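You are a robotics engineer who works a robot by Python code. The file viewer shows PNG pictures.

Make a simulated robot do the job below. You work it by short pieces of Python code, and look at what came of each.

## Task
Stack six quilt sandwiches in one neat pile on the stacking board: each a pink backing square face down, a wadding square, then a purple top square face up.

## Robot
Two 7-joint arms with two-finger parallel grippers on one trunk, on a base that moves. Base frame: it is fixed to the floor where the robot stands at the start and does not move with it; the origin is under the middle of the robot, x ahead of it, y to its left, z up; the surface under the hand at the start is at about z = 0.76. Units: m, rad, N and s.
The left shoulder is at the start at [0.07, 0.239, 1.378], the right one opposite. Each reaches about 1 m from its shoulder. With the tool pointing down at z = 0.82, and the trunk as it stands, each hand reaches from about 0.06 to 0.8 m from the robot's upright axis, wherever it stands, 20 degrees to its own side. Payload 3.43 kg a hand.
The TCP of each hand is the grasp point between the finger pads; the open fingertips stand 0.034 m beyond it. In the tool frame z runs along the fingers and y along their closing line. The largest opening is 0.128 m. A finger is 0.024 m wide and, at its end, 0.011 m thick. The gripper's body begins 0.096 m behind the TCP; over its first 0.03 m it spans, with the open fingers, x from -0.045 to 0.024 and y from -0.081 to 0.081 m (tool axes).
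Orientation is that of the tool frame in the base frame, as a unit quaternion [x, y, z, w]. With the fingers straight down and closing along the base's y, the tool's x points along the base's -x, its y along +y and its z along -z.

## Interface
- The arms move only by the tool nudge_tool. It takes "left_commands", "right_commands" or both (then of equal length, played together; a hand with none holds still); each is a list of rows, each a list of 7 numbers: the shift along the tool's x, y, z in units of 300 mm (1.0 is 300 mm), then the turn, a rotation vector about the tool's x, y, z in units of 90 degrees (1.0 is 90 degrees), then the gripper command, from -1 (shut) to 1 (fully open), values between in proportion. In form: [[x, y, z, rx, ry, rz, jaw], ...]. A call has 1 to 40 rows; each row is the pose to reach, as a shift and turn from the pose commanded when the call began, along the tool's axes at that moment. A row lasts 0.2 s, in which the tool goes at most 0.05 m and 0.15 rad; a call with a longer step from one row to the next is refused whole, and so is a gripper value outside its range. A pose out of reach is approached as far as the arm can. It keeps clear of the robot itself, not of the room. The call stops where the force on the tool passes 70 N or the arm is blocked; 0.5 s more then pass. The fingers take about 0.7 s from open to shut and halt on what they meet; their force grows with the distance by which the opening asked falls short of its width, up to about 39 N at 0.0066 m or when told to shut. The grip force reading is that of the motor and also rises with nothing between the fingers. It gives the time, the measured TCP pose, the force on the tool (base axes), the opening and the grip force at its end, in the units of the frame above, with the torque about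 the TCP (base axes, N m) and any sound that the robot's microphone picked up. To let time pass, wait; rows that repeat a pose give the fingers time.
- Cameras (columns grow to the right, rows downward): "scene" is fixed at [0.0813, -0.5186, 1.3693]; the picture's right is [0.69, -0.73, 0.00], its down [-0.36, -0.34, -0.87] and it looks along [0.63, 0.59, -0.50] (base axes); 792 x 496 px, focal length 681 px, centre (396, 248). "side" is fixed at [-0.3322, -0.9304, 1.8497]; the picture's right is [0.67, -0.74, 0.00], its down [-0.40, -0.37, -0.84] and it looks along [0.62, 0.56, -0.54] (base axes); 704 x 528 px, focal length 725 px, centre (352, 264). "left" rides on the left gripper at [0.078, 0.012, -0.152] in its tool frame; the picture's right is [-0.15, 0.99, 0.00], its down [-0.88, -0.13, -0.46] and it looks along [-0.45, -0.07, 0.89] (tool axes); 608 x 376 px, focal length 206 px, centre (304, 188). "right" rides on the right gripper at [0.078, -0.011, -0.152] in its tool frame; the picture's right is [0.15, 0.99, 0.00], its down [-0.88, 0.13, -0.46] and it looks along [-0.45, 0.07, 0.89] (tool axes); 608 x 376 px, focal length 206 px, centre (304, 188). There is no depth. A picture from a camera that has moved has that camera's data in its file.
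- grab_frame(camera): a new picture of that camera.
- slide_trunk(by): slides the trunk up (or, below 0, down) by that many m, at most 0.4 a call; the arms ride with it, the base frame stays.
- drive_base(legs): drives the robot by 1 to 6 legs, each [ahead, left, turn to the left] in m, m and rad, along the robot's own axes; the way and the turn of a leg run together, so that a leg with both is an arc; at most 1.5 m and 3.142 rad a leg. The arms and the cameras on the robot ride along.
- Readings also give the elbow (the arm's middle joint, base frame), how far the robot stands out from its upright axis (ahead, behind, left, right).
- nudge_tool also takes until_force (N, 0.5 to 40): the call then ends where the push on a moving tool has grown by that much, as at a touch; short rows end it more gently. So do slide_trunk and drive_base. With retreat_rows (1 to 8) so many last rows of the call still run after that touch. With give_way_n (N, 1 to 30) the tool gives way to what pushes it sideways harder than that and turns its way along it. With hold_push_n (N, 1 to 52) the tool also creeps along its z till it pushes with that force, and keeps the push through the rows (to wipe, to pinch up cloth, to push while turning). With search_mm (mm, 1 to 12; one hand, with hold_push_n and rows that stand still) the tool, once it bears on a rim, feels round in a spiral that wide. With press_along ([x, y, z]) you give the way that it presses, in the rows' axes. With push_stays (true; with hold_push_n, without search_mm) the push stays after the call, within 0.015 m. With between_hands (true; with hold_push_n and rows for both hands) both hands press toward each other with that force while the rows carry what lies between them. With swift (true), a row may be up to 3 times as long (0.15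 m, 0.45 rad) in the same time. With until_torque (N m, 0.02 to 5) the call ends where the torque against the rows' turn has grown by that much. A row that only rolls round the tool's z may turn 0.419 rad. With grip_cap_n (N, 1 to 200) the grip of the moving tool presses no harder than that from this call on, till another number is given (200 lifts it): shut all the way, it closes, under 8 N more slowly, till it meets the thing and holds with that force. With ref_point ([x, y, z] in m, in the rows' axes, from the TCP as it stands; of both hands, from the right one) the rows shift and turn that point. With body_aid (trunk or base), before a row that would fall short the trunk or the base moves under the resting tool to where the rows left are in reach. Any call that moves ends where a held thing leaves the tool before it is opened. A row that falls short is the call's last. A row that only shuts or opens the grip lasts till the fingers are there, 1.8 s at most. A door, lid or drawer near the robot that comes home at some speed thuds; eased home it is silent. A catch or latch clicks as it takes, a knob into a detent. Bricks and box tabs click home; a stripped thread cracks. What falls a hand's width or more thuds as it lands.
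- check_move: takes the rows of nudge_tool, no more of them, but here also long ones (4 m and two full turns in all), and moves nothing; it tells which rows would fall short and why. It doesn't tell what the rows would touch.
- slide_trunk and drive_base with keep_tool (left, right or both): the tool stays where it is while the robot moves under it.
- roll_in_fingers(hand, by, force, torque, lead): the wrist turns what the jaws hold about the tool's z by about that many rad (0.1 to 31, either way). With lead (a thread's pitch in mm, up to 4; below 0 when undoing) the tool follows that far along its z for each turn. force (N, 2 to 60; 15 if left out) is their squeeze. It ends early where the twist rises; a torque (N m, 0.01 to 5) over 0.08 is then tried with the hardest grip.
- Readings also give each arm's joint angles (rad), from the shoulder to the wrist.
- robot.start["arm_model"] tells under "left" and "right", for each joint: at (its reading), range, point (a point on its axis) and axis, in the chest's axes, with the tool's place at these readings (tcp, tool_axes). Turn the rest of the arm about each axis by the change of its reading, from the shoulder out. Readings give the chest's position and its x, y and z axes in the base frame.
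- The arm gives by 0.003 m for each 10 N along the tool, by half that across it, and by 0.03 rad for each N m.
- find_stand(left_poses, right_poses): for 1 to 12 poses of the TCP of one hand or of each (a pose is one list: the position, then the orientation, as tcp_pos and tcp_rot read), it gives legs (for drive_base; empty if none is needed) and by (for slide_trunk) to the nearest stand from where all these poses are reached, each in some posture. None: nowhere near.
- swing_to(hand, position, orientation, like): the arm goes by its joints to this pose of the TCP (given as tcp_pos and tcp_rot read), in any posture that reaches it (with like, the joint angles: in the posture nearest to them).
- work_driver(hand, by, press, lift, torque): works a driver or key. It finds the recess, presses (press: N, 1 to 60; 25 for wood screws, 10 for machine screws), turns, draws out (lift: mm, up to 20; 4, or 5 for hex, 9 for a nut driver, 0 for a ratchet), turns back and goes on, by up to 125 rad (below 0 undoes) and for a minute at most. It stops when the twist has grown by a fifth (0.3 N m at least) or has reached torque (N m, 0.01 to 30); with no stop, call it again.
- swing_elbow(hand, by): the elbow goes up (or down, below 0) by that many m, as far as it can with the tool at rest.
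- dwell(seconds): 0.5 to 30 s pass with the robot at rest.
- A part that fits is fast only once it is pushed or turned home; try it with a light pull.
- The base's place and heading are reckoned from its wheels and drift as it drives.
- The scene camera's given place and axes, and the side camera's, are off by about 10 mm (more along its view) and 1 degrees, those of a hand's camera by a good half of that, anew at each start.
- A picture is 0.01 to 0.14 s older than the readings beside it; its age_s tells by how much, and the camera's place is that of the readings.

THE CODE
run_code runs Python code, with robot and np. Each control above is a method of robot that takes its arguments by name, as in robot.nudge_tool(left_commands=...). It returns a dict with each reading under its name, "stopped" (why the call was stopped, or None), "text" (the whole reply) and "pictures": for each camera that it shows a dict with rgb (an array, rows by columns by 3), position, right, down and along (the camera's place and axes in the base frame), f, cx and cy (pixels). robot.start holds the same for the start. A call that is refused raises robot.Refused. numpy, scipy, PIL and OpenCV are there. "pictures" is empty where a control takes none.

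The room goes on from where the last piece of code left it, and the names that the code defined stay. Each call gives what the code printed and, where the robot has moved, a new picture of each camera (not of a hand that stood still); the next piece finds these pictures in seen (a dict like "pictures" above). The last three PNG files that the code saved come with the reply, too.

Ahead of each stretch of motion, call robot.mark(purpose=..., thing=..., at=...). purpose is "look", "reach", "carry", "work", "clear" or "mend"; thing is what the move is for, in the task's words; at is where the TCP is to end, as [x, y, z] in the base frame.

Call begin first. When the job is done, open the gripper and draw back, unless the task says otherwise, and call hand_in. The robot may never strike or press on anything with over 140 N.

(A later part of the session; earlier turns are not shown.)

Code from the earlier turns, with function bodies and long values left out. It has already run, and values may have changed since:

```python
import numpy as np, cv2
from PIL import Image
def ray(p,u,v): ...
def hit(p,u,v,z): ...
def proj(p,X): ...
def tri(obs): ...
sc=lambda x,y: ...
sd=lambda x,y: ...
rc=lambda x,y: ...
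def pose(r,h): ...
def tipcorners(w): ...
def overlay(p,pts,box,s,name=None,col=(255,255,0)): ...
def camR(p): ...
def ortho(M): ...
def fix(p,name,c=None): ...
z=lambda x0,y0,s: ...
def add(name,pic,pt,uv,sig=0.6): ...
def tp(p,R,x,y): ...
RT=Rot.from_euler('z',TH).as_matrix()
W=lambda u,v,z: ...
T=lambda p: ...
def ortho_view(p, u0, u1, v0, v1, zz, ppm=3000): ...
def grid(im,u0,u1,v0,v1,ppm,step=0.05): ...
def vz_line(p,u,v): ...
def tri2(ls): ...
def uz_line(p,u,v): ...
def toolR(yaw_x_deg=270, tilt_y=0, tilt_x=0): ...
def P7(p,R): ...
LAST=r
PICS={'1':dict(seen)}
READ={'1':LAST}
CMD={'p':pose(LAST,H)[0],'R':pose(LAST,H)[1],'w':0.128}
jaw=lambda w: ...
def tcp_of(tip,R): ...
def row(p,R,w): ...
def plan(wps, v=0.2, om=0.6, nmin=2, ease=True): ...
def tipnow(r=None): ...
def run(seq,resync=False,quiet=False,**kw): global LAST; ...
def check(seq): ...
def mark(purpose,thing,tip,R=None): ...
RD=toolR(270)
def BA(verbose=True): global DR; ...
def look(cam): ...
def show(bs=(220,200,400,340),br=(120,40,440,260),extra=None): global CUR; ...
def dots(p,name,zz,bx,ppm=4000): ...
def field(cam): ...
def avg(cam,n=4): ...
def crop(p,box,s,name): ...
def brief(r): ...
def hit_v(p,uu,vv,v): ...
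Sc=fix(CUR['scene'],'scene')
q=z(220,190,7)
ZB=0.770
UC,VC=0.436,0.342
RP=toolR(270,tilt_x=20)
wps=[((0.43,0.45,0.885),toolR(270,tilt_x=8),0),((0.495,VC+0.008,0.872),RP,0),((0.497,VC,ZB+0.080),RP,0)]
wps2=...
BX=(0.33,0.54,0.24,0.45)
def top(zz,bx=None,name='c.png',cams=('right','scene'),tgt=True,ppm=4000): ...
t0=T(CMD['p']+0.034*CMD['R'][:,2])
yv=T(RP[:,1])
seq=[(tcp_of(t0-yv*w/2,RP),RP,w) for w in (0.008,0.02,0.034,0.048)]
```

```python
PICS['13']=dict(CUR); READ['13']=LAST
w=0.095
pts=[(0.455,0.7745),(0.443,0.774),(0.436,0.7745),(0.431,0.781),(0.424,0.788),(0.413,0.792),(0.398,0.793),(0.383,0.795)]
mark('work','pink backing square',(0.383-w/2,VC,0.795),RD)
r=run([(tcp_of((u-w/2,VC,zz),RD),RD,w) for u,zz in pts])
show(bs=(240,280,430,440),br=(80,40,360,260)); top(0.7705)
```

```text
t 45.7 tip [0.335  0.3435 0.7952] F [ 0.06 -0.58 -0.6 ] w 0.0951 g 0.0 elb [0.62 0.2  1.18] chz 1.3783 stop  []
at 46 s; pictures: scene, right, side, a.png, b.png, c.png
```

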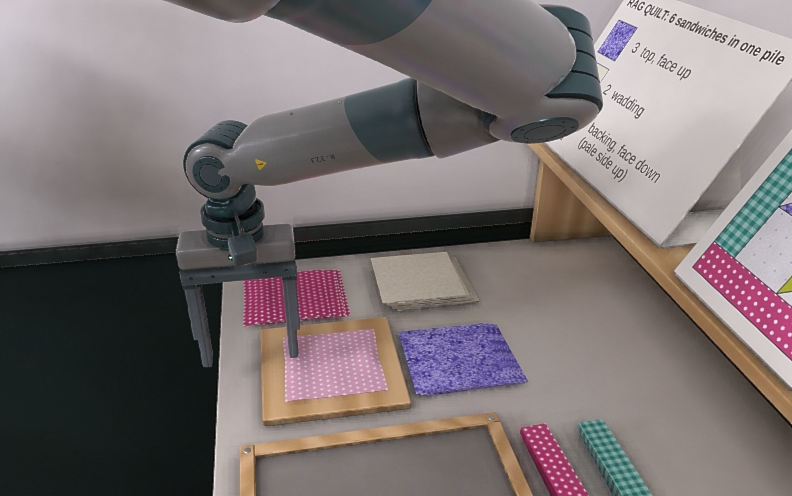

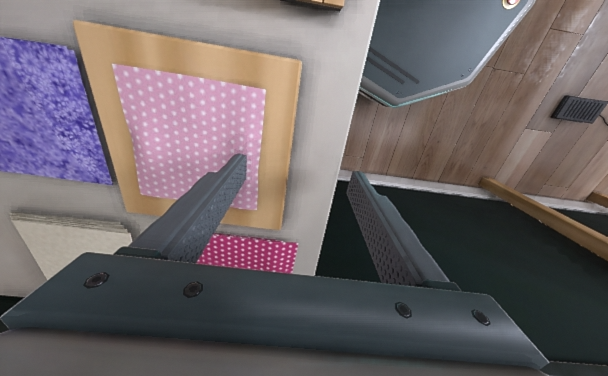

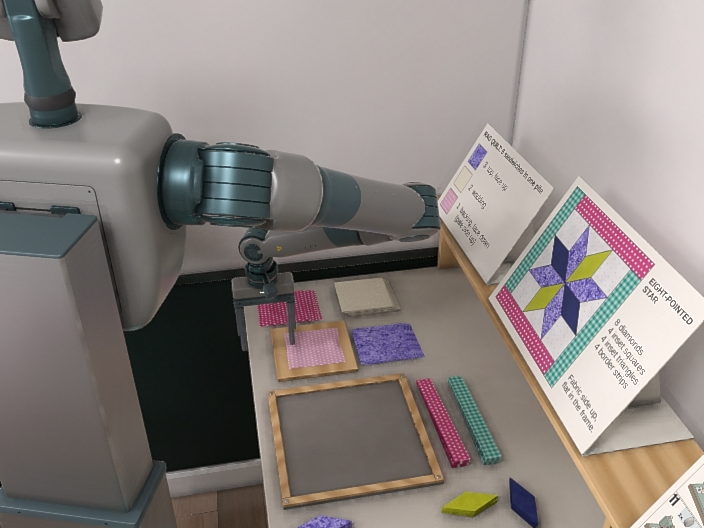

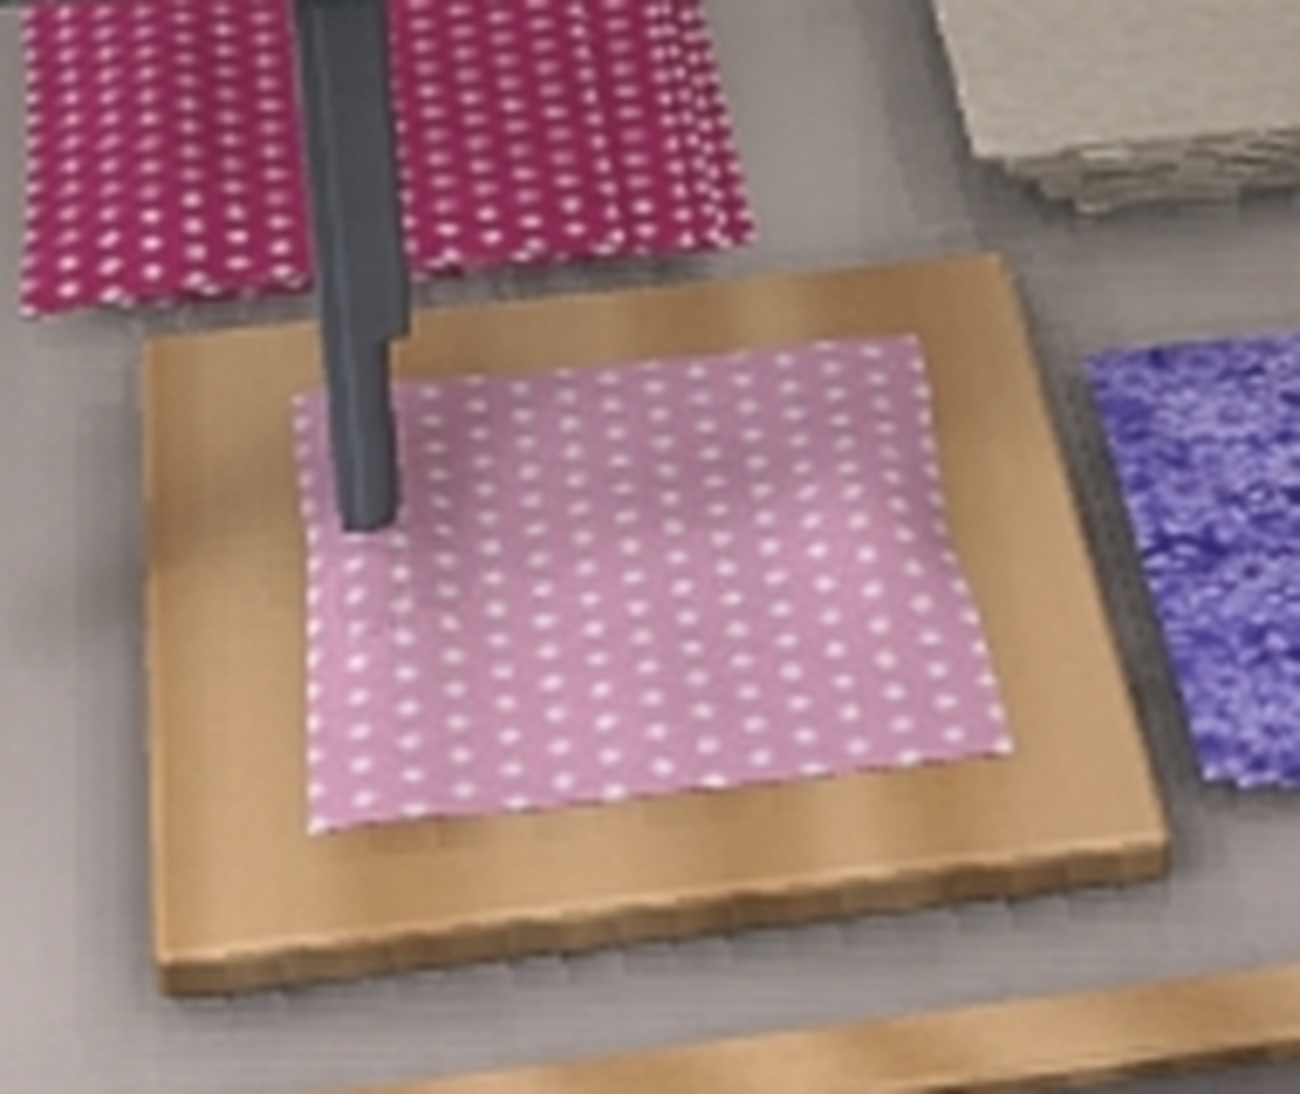

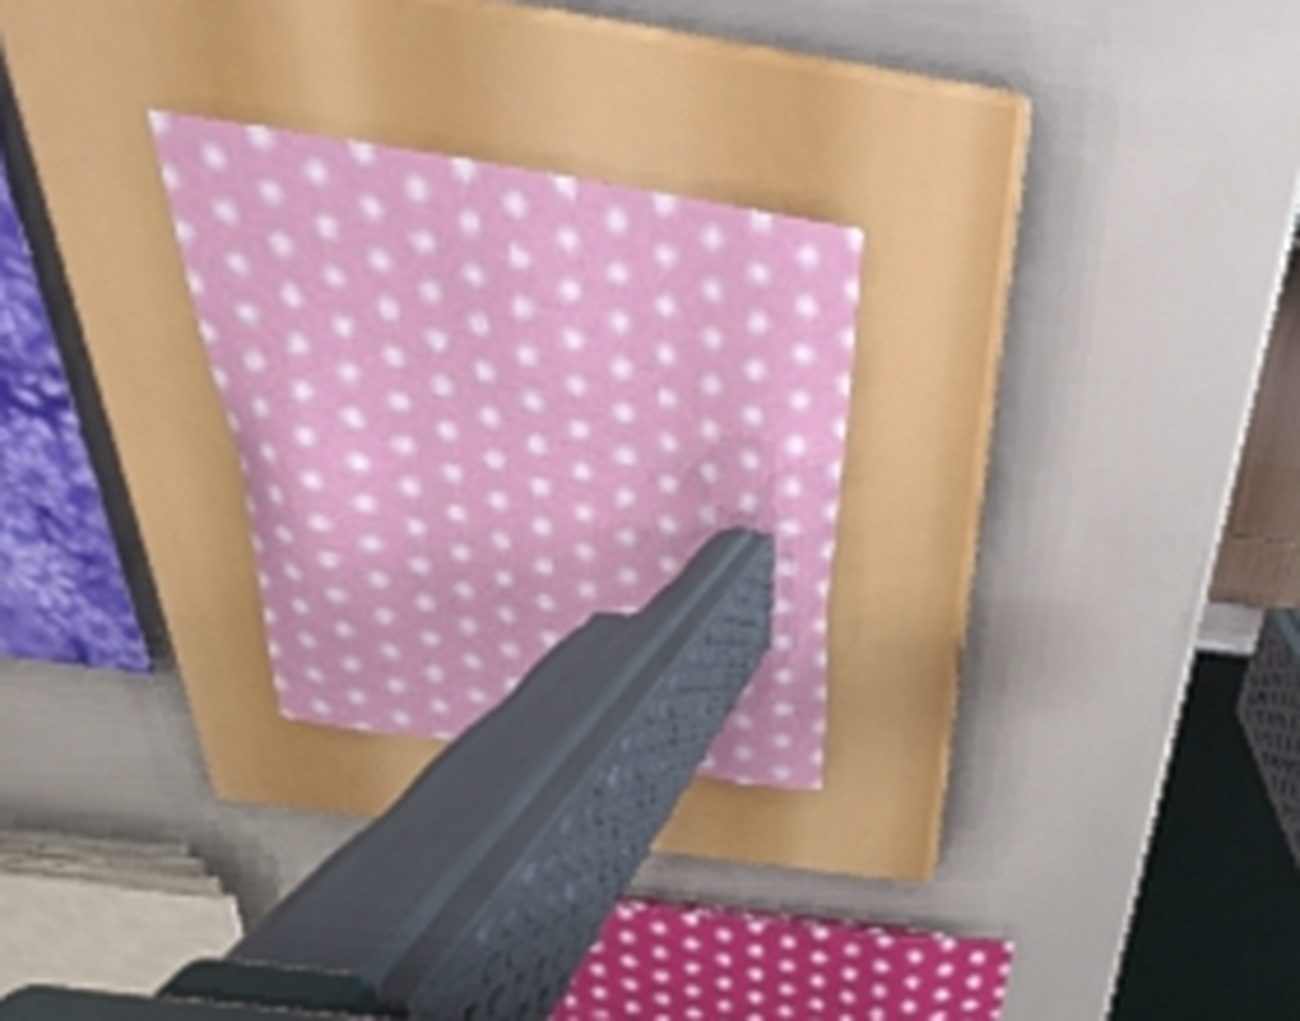

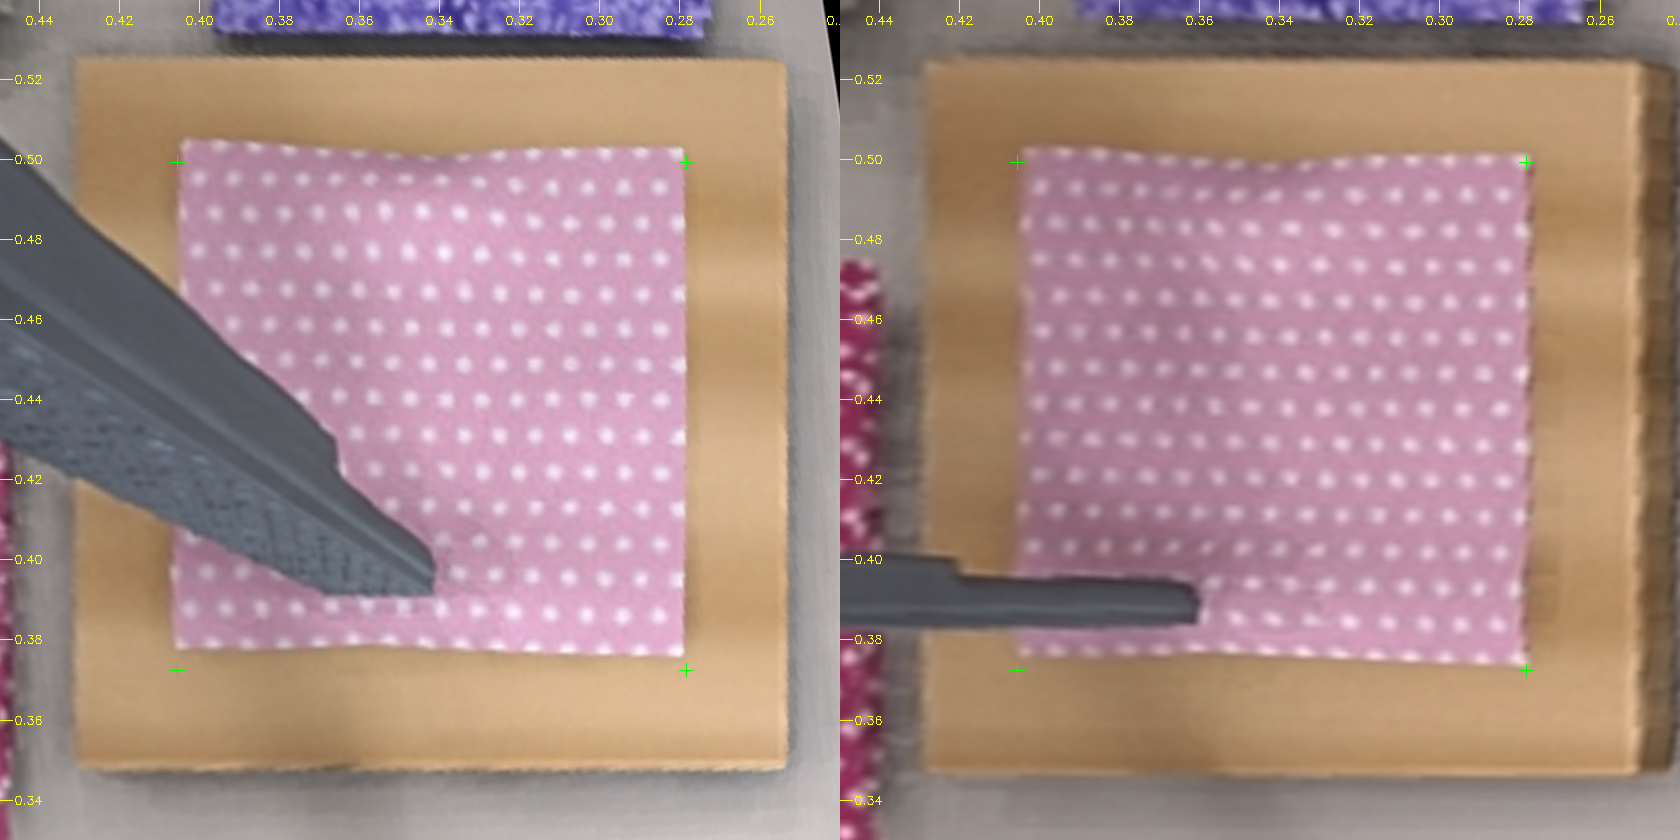

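```python
PICS['14']=dict(CUR); READ['14']=LAST
UC,VC=0.439,0.342
def piles(name='a.png',cam='scene',items=(('W',0.7755),('V',0.765),('P',0.764)),ppm=4000,pic=None):
    bxs={'W':(0.51,0.70,0.44,0.60),'V':(0.52,0.71,0.255,0.415),'P':(0.30,0.49,0.44,0.60)}
    p=fix(pic or CUR[cam],cam)
    Image.fromarray(np.hstack([grid(ortho_view(p,*bxs[k],zz,ppm),*bxs[k],ppm,0.01) for k,zz in items])).save(name)
CUR['scene']=avg('scene')
piles()
piles('b.png','right',pic=PICS['10']['right'])
piles('c.png','right',pic=PICS['13']['right'],items=(('V',0.765),))
```

```text
Traceback (most recent call last):
  File "code27", line 9, in <module>
    piles()
    ~~~~~^^
  File "code27", line 7, in piles
    Image.fromarray(np.hstack([grid(ortho_view(p,*bxs[k],zz,ppm),*bxs[k],ppm,0.01) for k,zz in items])).save(name)
                    ~~~~~~~~~^^^^^^^^^^^^^^^^^^^^^^^^^^^^^^^^^^^^^^^^^^^^^^^^^^^^^^^^^^^^^^^^^^^^^^^^^
ValueError: all the input array dimensions except for the concatenation axis must match exactly, but along dimension 0, the array at index 0 has size 759 and the array at index 2 has size 760
at 46 s; pictures: none, as the robot has not moved
```

```python
def ortho_view(p,u0,u1,v0,v1,zz,ppm=3000):
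    us=u1-(np.arange(int(round((u1-u0)*ppm)))+.5)/ppm; vs=v1-(np.arange(int(round((v1-v0)*ppm)))+.5)/ppm
    U,V=np.meshgrid(us,vs,indexing='ij'); Pw=np.stack([U,V,np.full_like(U,zz)],-1)@RT.T
    q=proj(p,Pw).astype(np.float32)
    return cv2.remap(p['rgb'],q[...,0],q[...,1],cv2.INTER_CUBIC)
piles()
piles('b.png','right',pic=PICS['10']['right'])
piles('c.png','right',pic=PICS['13']['right'],items=(('V',0.765),))
```

```text
at 46 s; pictures: a.png, b.png, c.png
```

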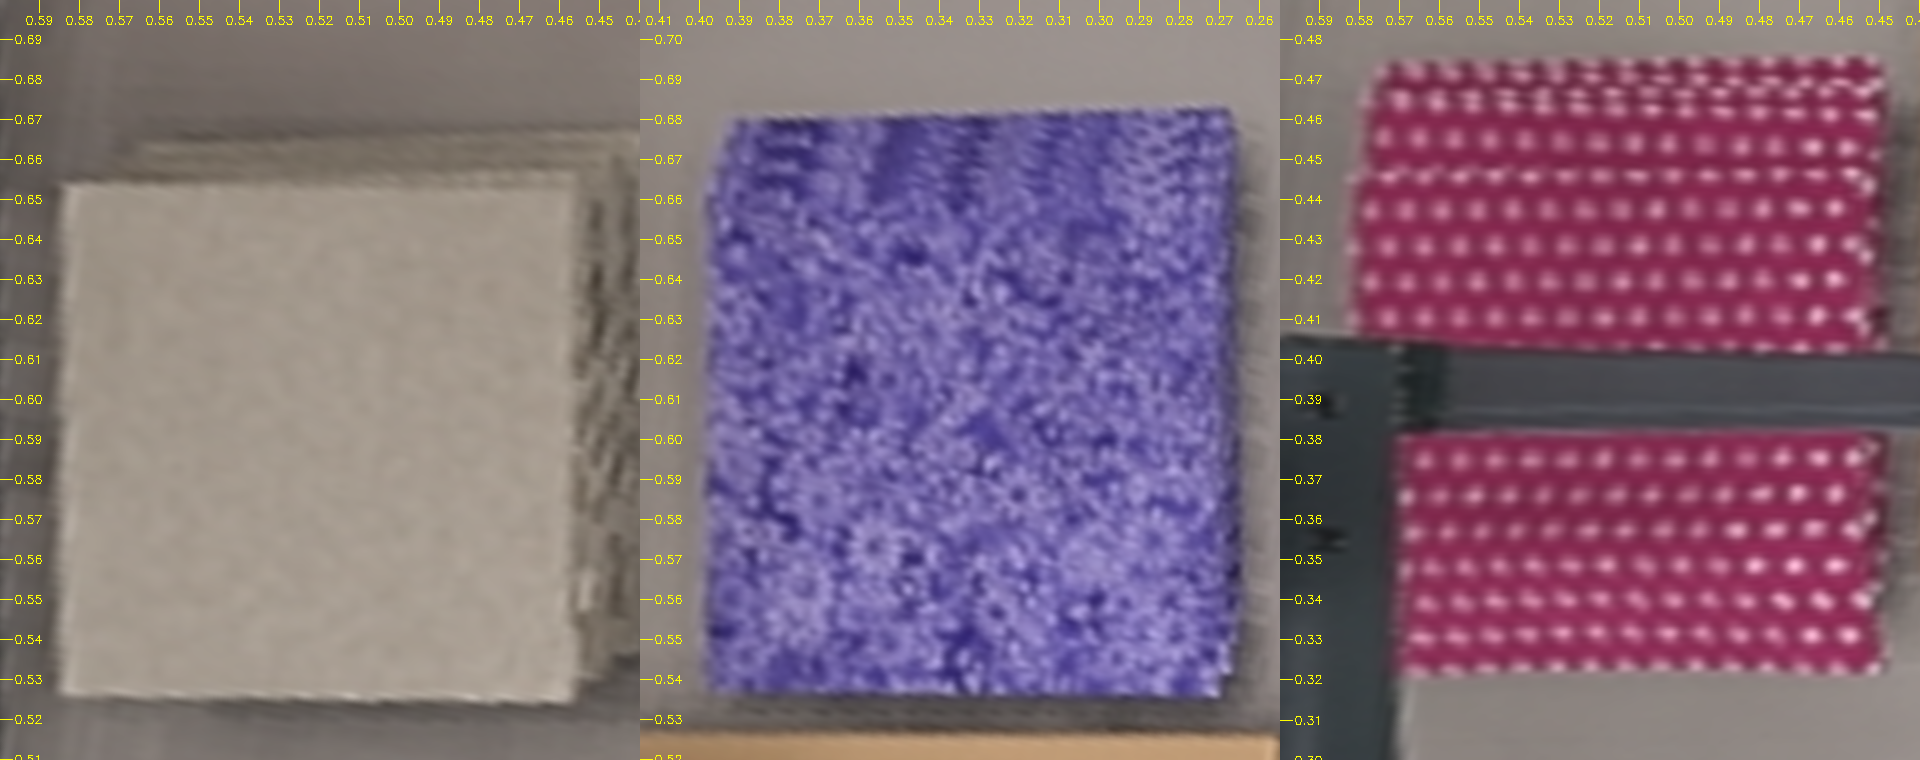

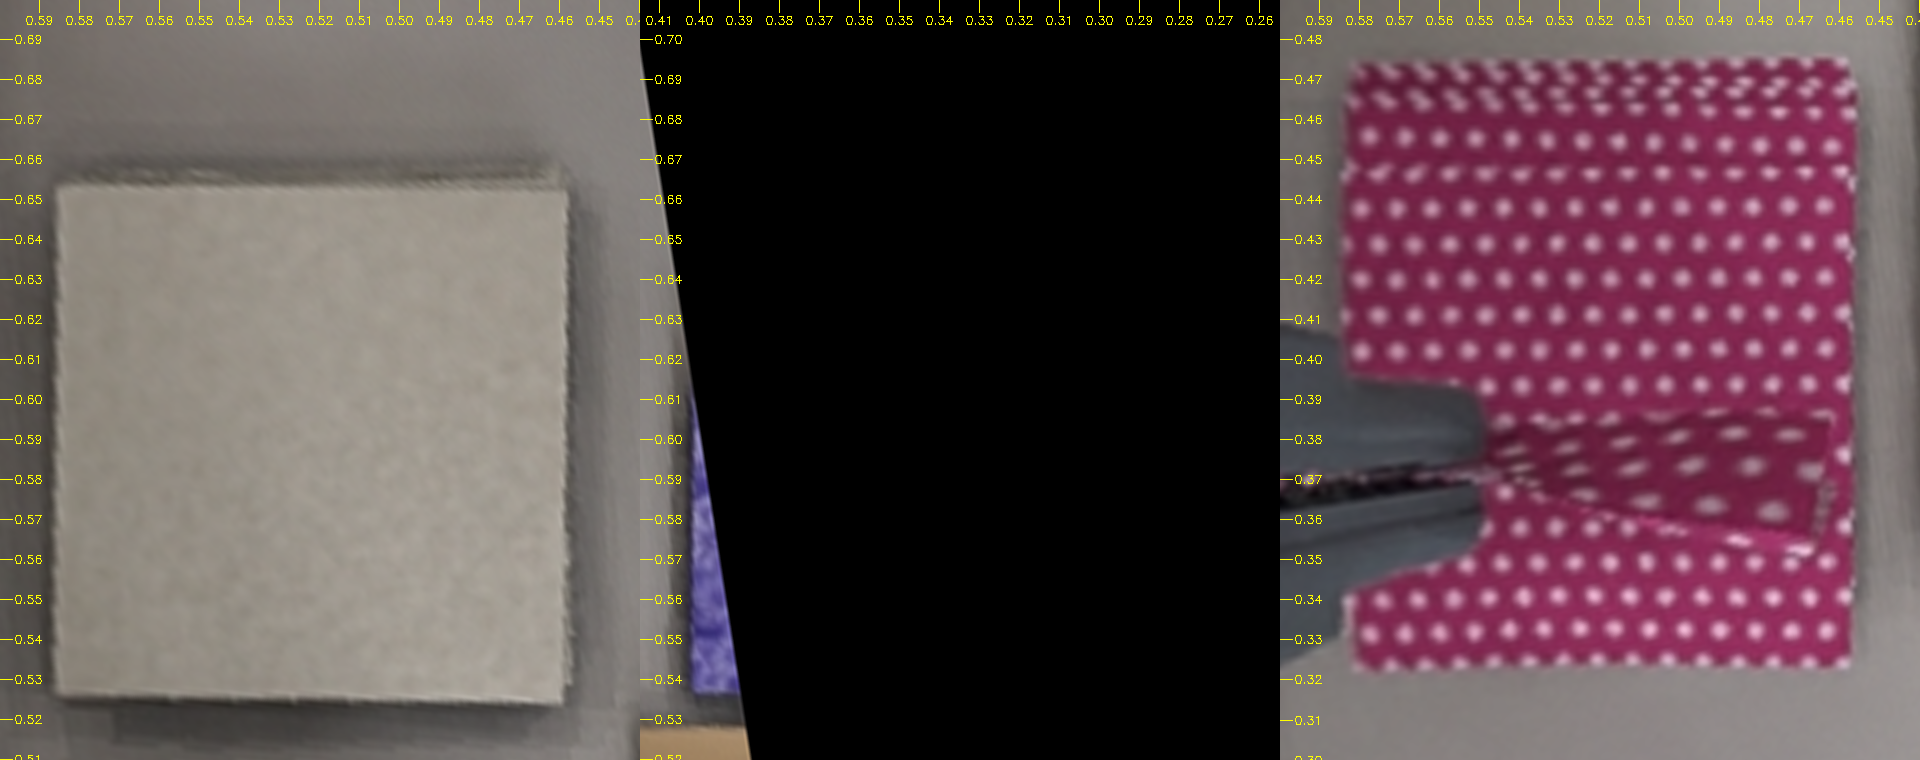

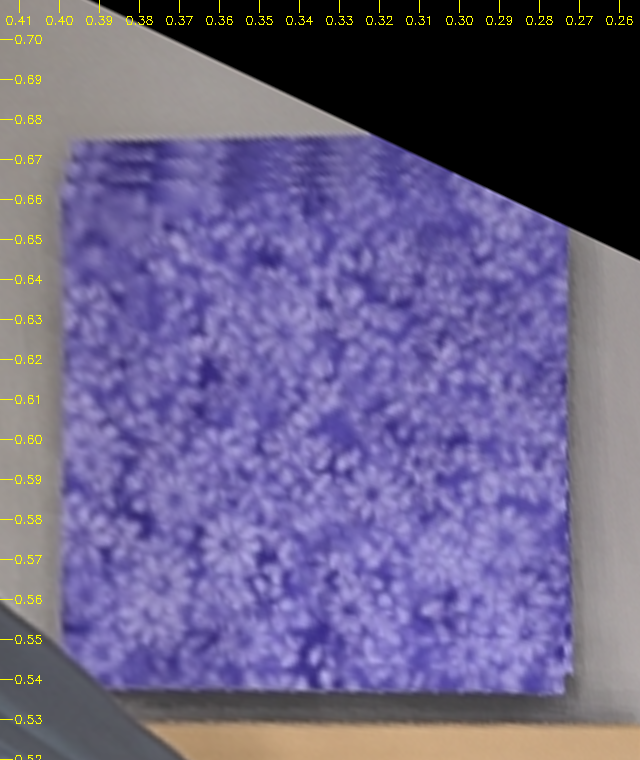

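```python
def approach(thing,uc,vc,ztop,w0,R,via=(),v=0.2):
    mark('reach',thing,(uc,vc,ztop),R)
    seq=plan(list(via)+[((uc,vc,ztop+0.012),R,w0),((uc,vc,ztop+0.003),R,w0)],v=v)
    txt=check(seq)
    if 'every row' not in txt: print(txt); raise RuntimeError('reach')
    return run(seq)
def touch(uc,vc,w0,R,f=1.2,n=18,step=0.0005):
    z0=T(CMD['p']+0.034*CMD['R'][:,2])[2]
    return run([(tcp_of((uc,vc,z0-step*i),R),R,w0) for i in range(1,n)],until_force=f)
uc,vc,w0=0.6185,0.522,0.054
approach('wadding square',uc,vc,0.778,w0,RD,via=[((0.46,0.43,0.825),RD,0.07),((0.60,0.512,0.808),RD,w0)])
touch(uc,vc,w0,RD)
mark('work','wadding square',tipnow(),RD)
r=run([(CMD['p'],CMD['R'],w) for w in (0.046,0.038,0.030,0.024)],resync=True,hold_push_n=1.0)
show(bs=(350,220,500,330),br=(140,60,420,260))
```

```text
t 48.9 tip [0.621  0.5217 0.7815] F [-0.34 -0.38 -0.5 ] w 0.0543 g 0.0 elb [0.62 0.24 1.24] chz 1.3775 stop  []
t 51.2 tip [0.6191 0.521  0.78  ] F [ 0.3 -0.4 -0.5] w 0.0543 g 0.1 elb [0.62 0.24 1.24] chz 1.378 stop  ['right hand out of reach, approached as far as the arm can: row 8 (row 8: joint 7 at its end (1 is at the shoulder); short by 0.003 m and 0.017 rad)']
t 52.1 tip [0.6187 0.5212 0.7795] F [-0.06  0.08 -0.7 ] w 0.024 g 0.0 elb [0.62 0.23 1.23] chz 1.378 stop  []
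at 52 s; pictures: scene, right, side, a.png, b.png
```

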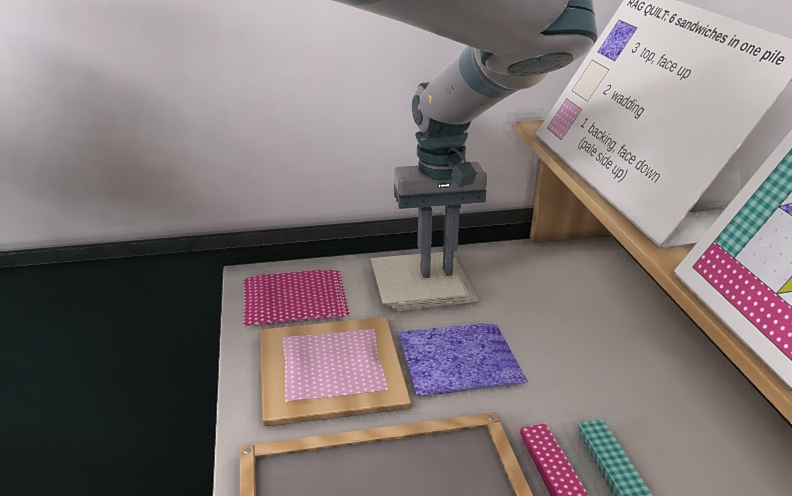

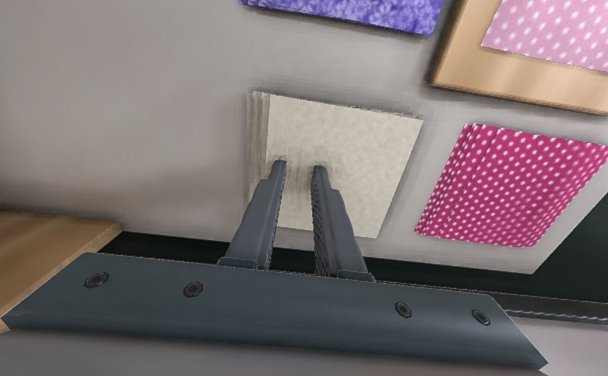

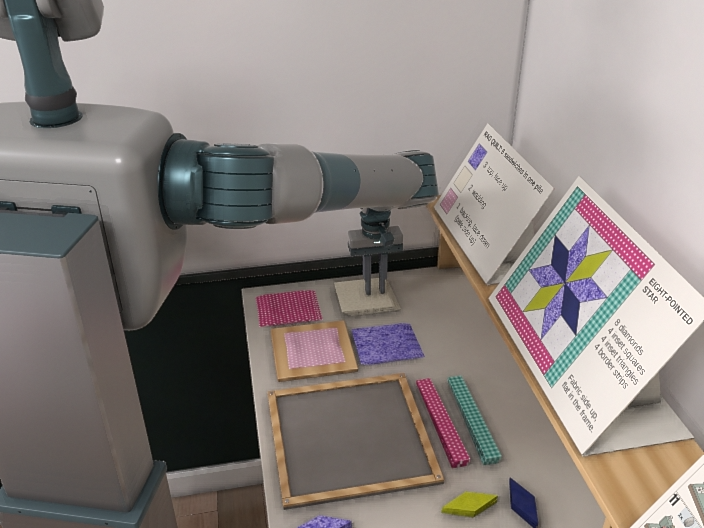

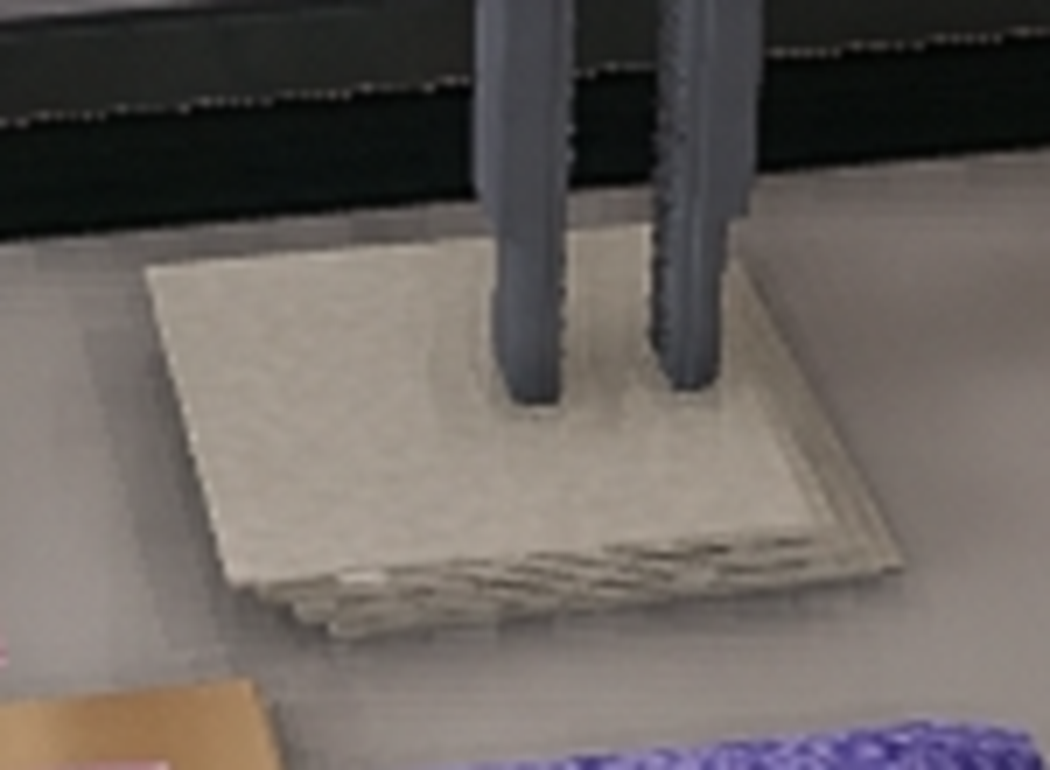

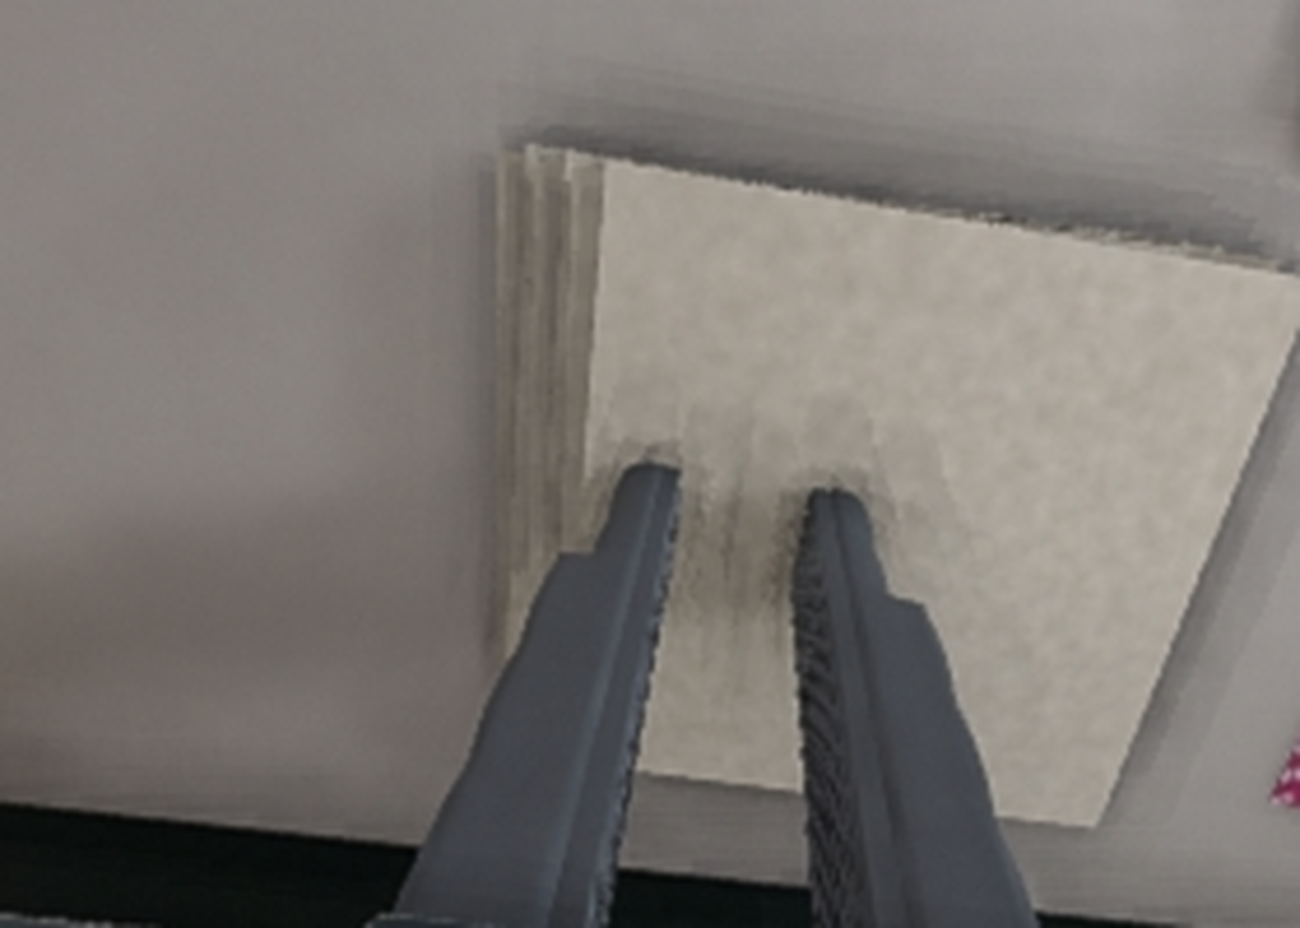

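```python
def frame(c,psi,base=180):
    R=toolR(base+psi); e=T(R[:,1]); ex=T(R[:,0]); return R,e[:2],ex[:2]
def at(c,e,d,zz): return (c[0]+e[0]*d,c[1]+e[1]*d,zz)
cW=(0.589,0.522); R,e,ex=frame(cW,-0.9); w0=0.054
t=at(cW,e,-0.0295,0.777)
mark('mend','wadding square',t,R)
seq=plan([((0.607,0.51,0.788),toolR(235),0.04),((t[0],t[1],0.781),R,w0)],v=0.1,om=0.66)
print(len(seq),check(seq)); run(seq)
r=touch(t[0],t[1],w0,R,n=20)
if r['stopped']:
    mark('work','wadding square',tipnow(),R)
    r=run([(CMD['p'],CMD['R'],w) for w in (0.046,0.038,0.030,0.024)],resync=True,hold_push_n=1.0)
show(bs=(350,220,500,330),br=(140,60,420,260))
```

```text
14 every row is in reach
t 55.5 tip [0.5891 0.4926 0.779 ] F [-0.8 -0.1  0. ] w 0.0532 g 0.1 elb [0.64 0.21 1.24] chz 1.377 stop  []
t 57.6 tip [0.5902 0.4926 0.7768] F [ 0.72 -0.96  1.8 ] w 0.0532 g 0.0 elb [0.64 0.22 1.24] chz 1.377 stop stopped in row 8 (right hand): the force on the tool changed by as muc []
t 63.8 tip [0.5902 0.4929 0.7766] F [-0.66  0.38  0.9 ] w 0.0238 g 0.6 elb [0.64 0.21 1.24] chz 1.377 stop  []
at 64 s; pictures: scene, right, side, a.png, b.png
```

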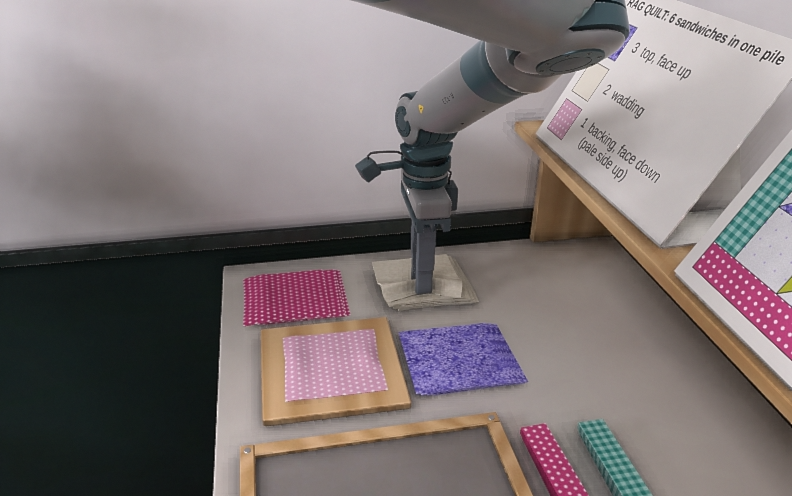

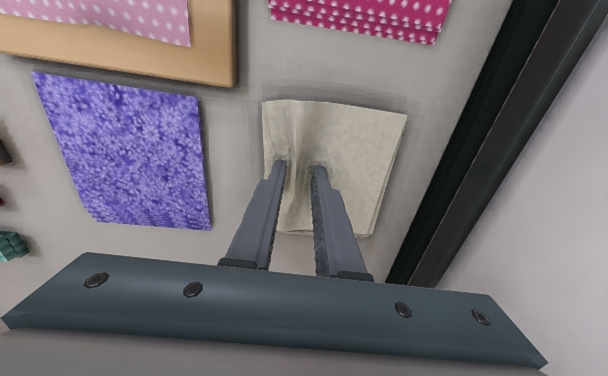

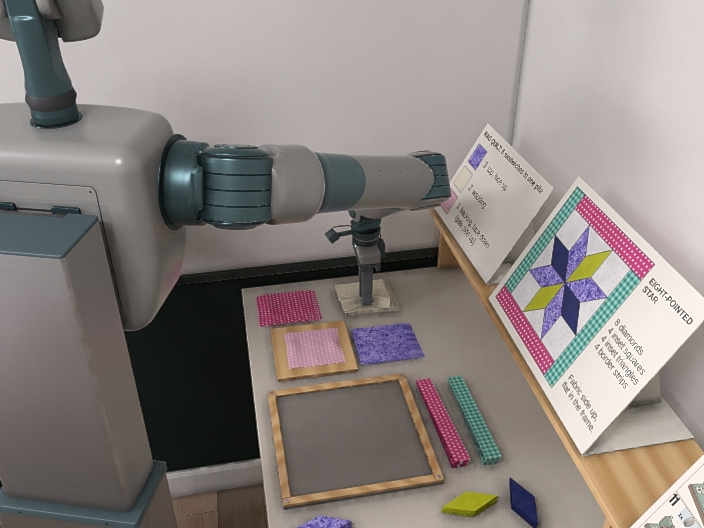

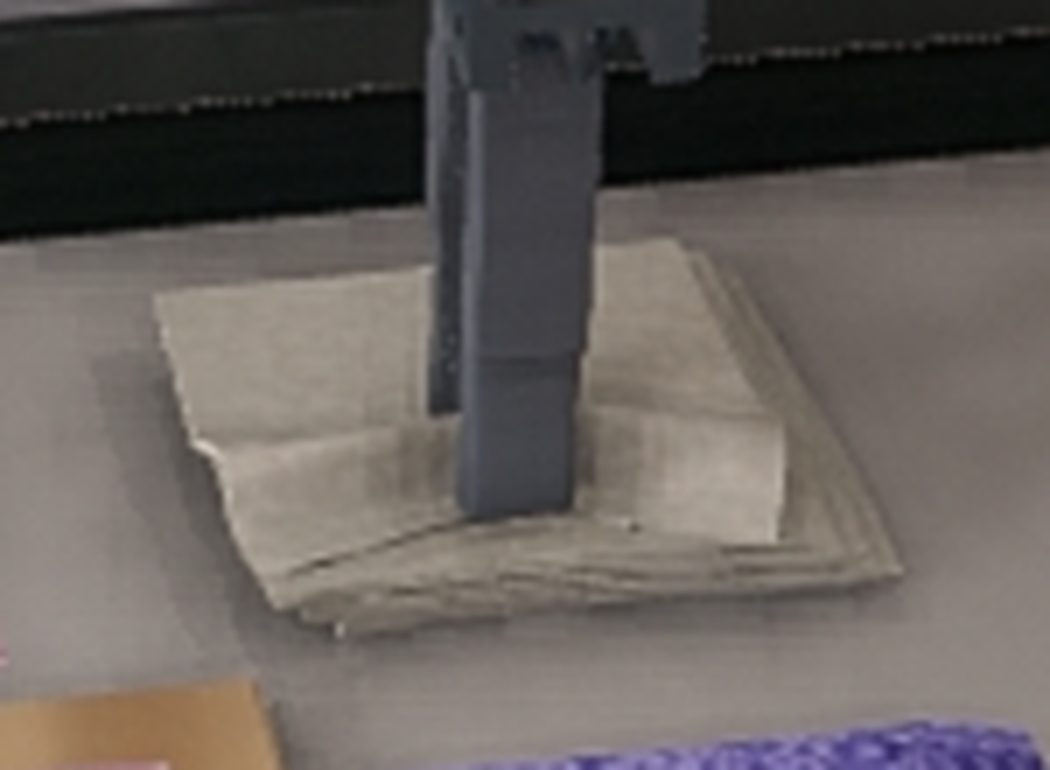

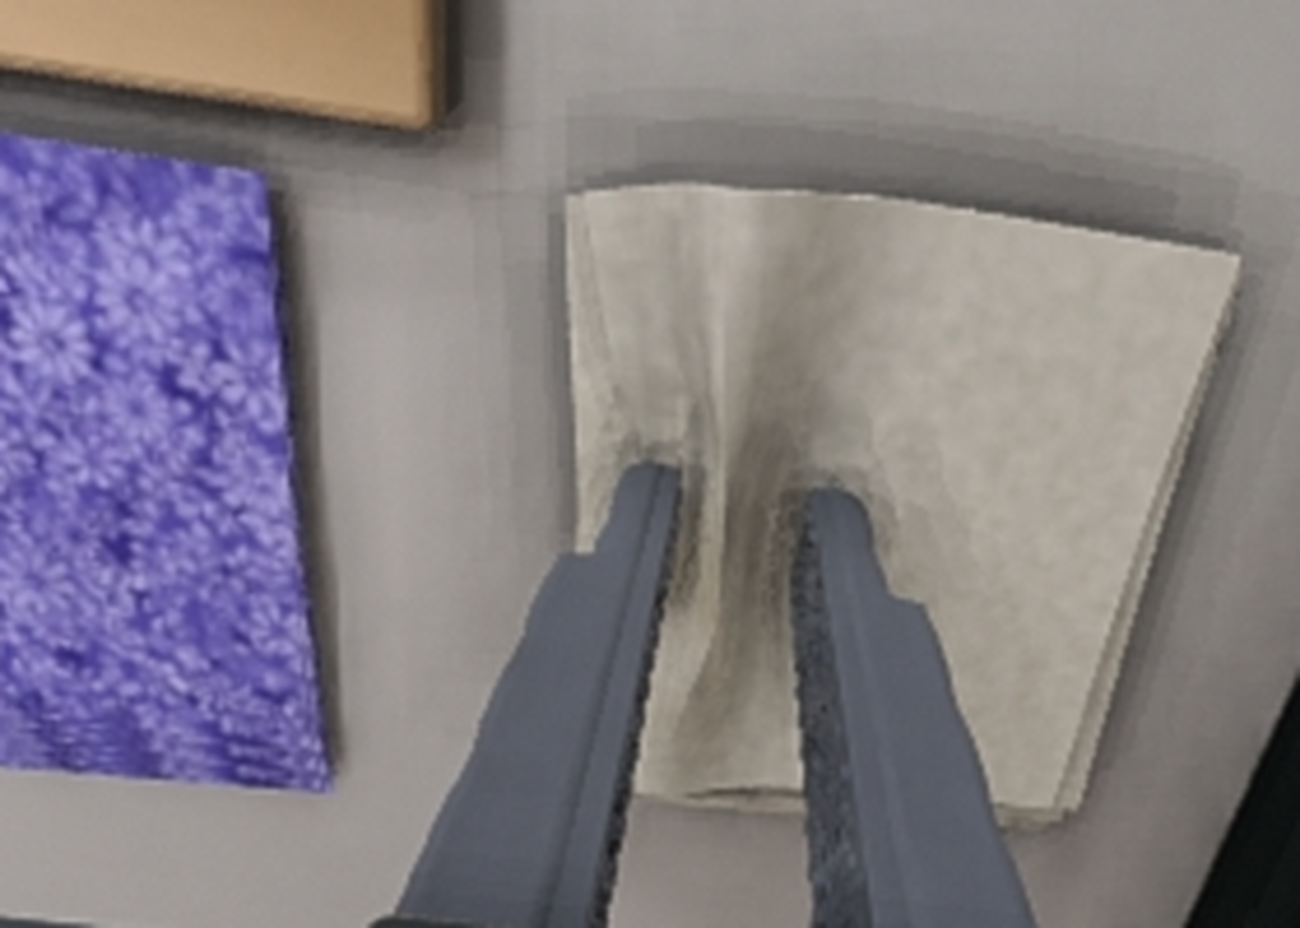

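```python
PICS['15']=dict(CUR); READ['15']=LAST
r=run([(CMD['p'],CMD['R'],w) for w in (0.012,0.0)])
t0=tipnow()
mark('carry','wadding square',(t0[0],t0[1]+0.025,0.885),R)
r=run(plan([((t0[0],t0[1]+0.003,0.81),R,0.0),((t0[0],t0[1]+0.025,0.885),R,0.0)],v=0.12))
show(bs=(330,170,500,330),br=(140,60,420,260),extra=(310,220,420,330))
```

```text
t 69.3 tip [0.5902 0.4929 0.7764] F [-0.1 -0.2  0.9] w 0.0037 g 13.8 elb [0.64 0.21 1.24] chz 1.377 stop  []
t 70.9 tip [0.5912 0.5171 0.8838] F [ 0.48 -0.14 -0.5 ] w 0.0037 g 14.1 elb [0.65 0.22 1.3 ] chz 1.377 stop  []
at 71 s; pictures: scene, right, side, a.png, b.png, c.png
```

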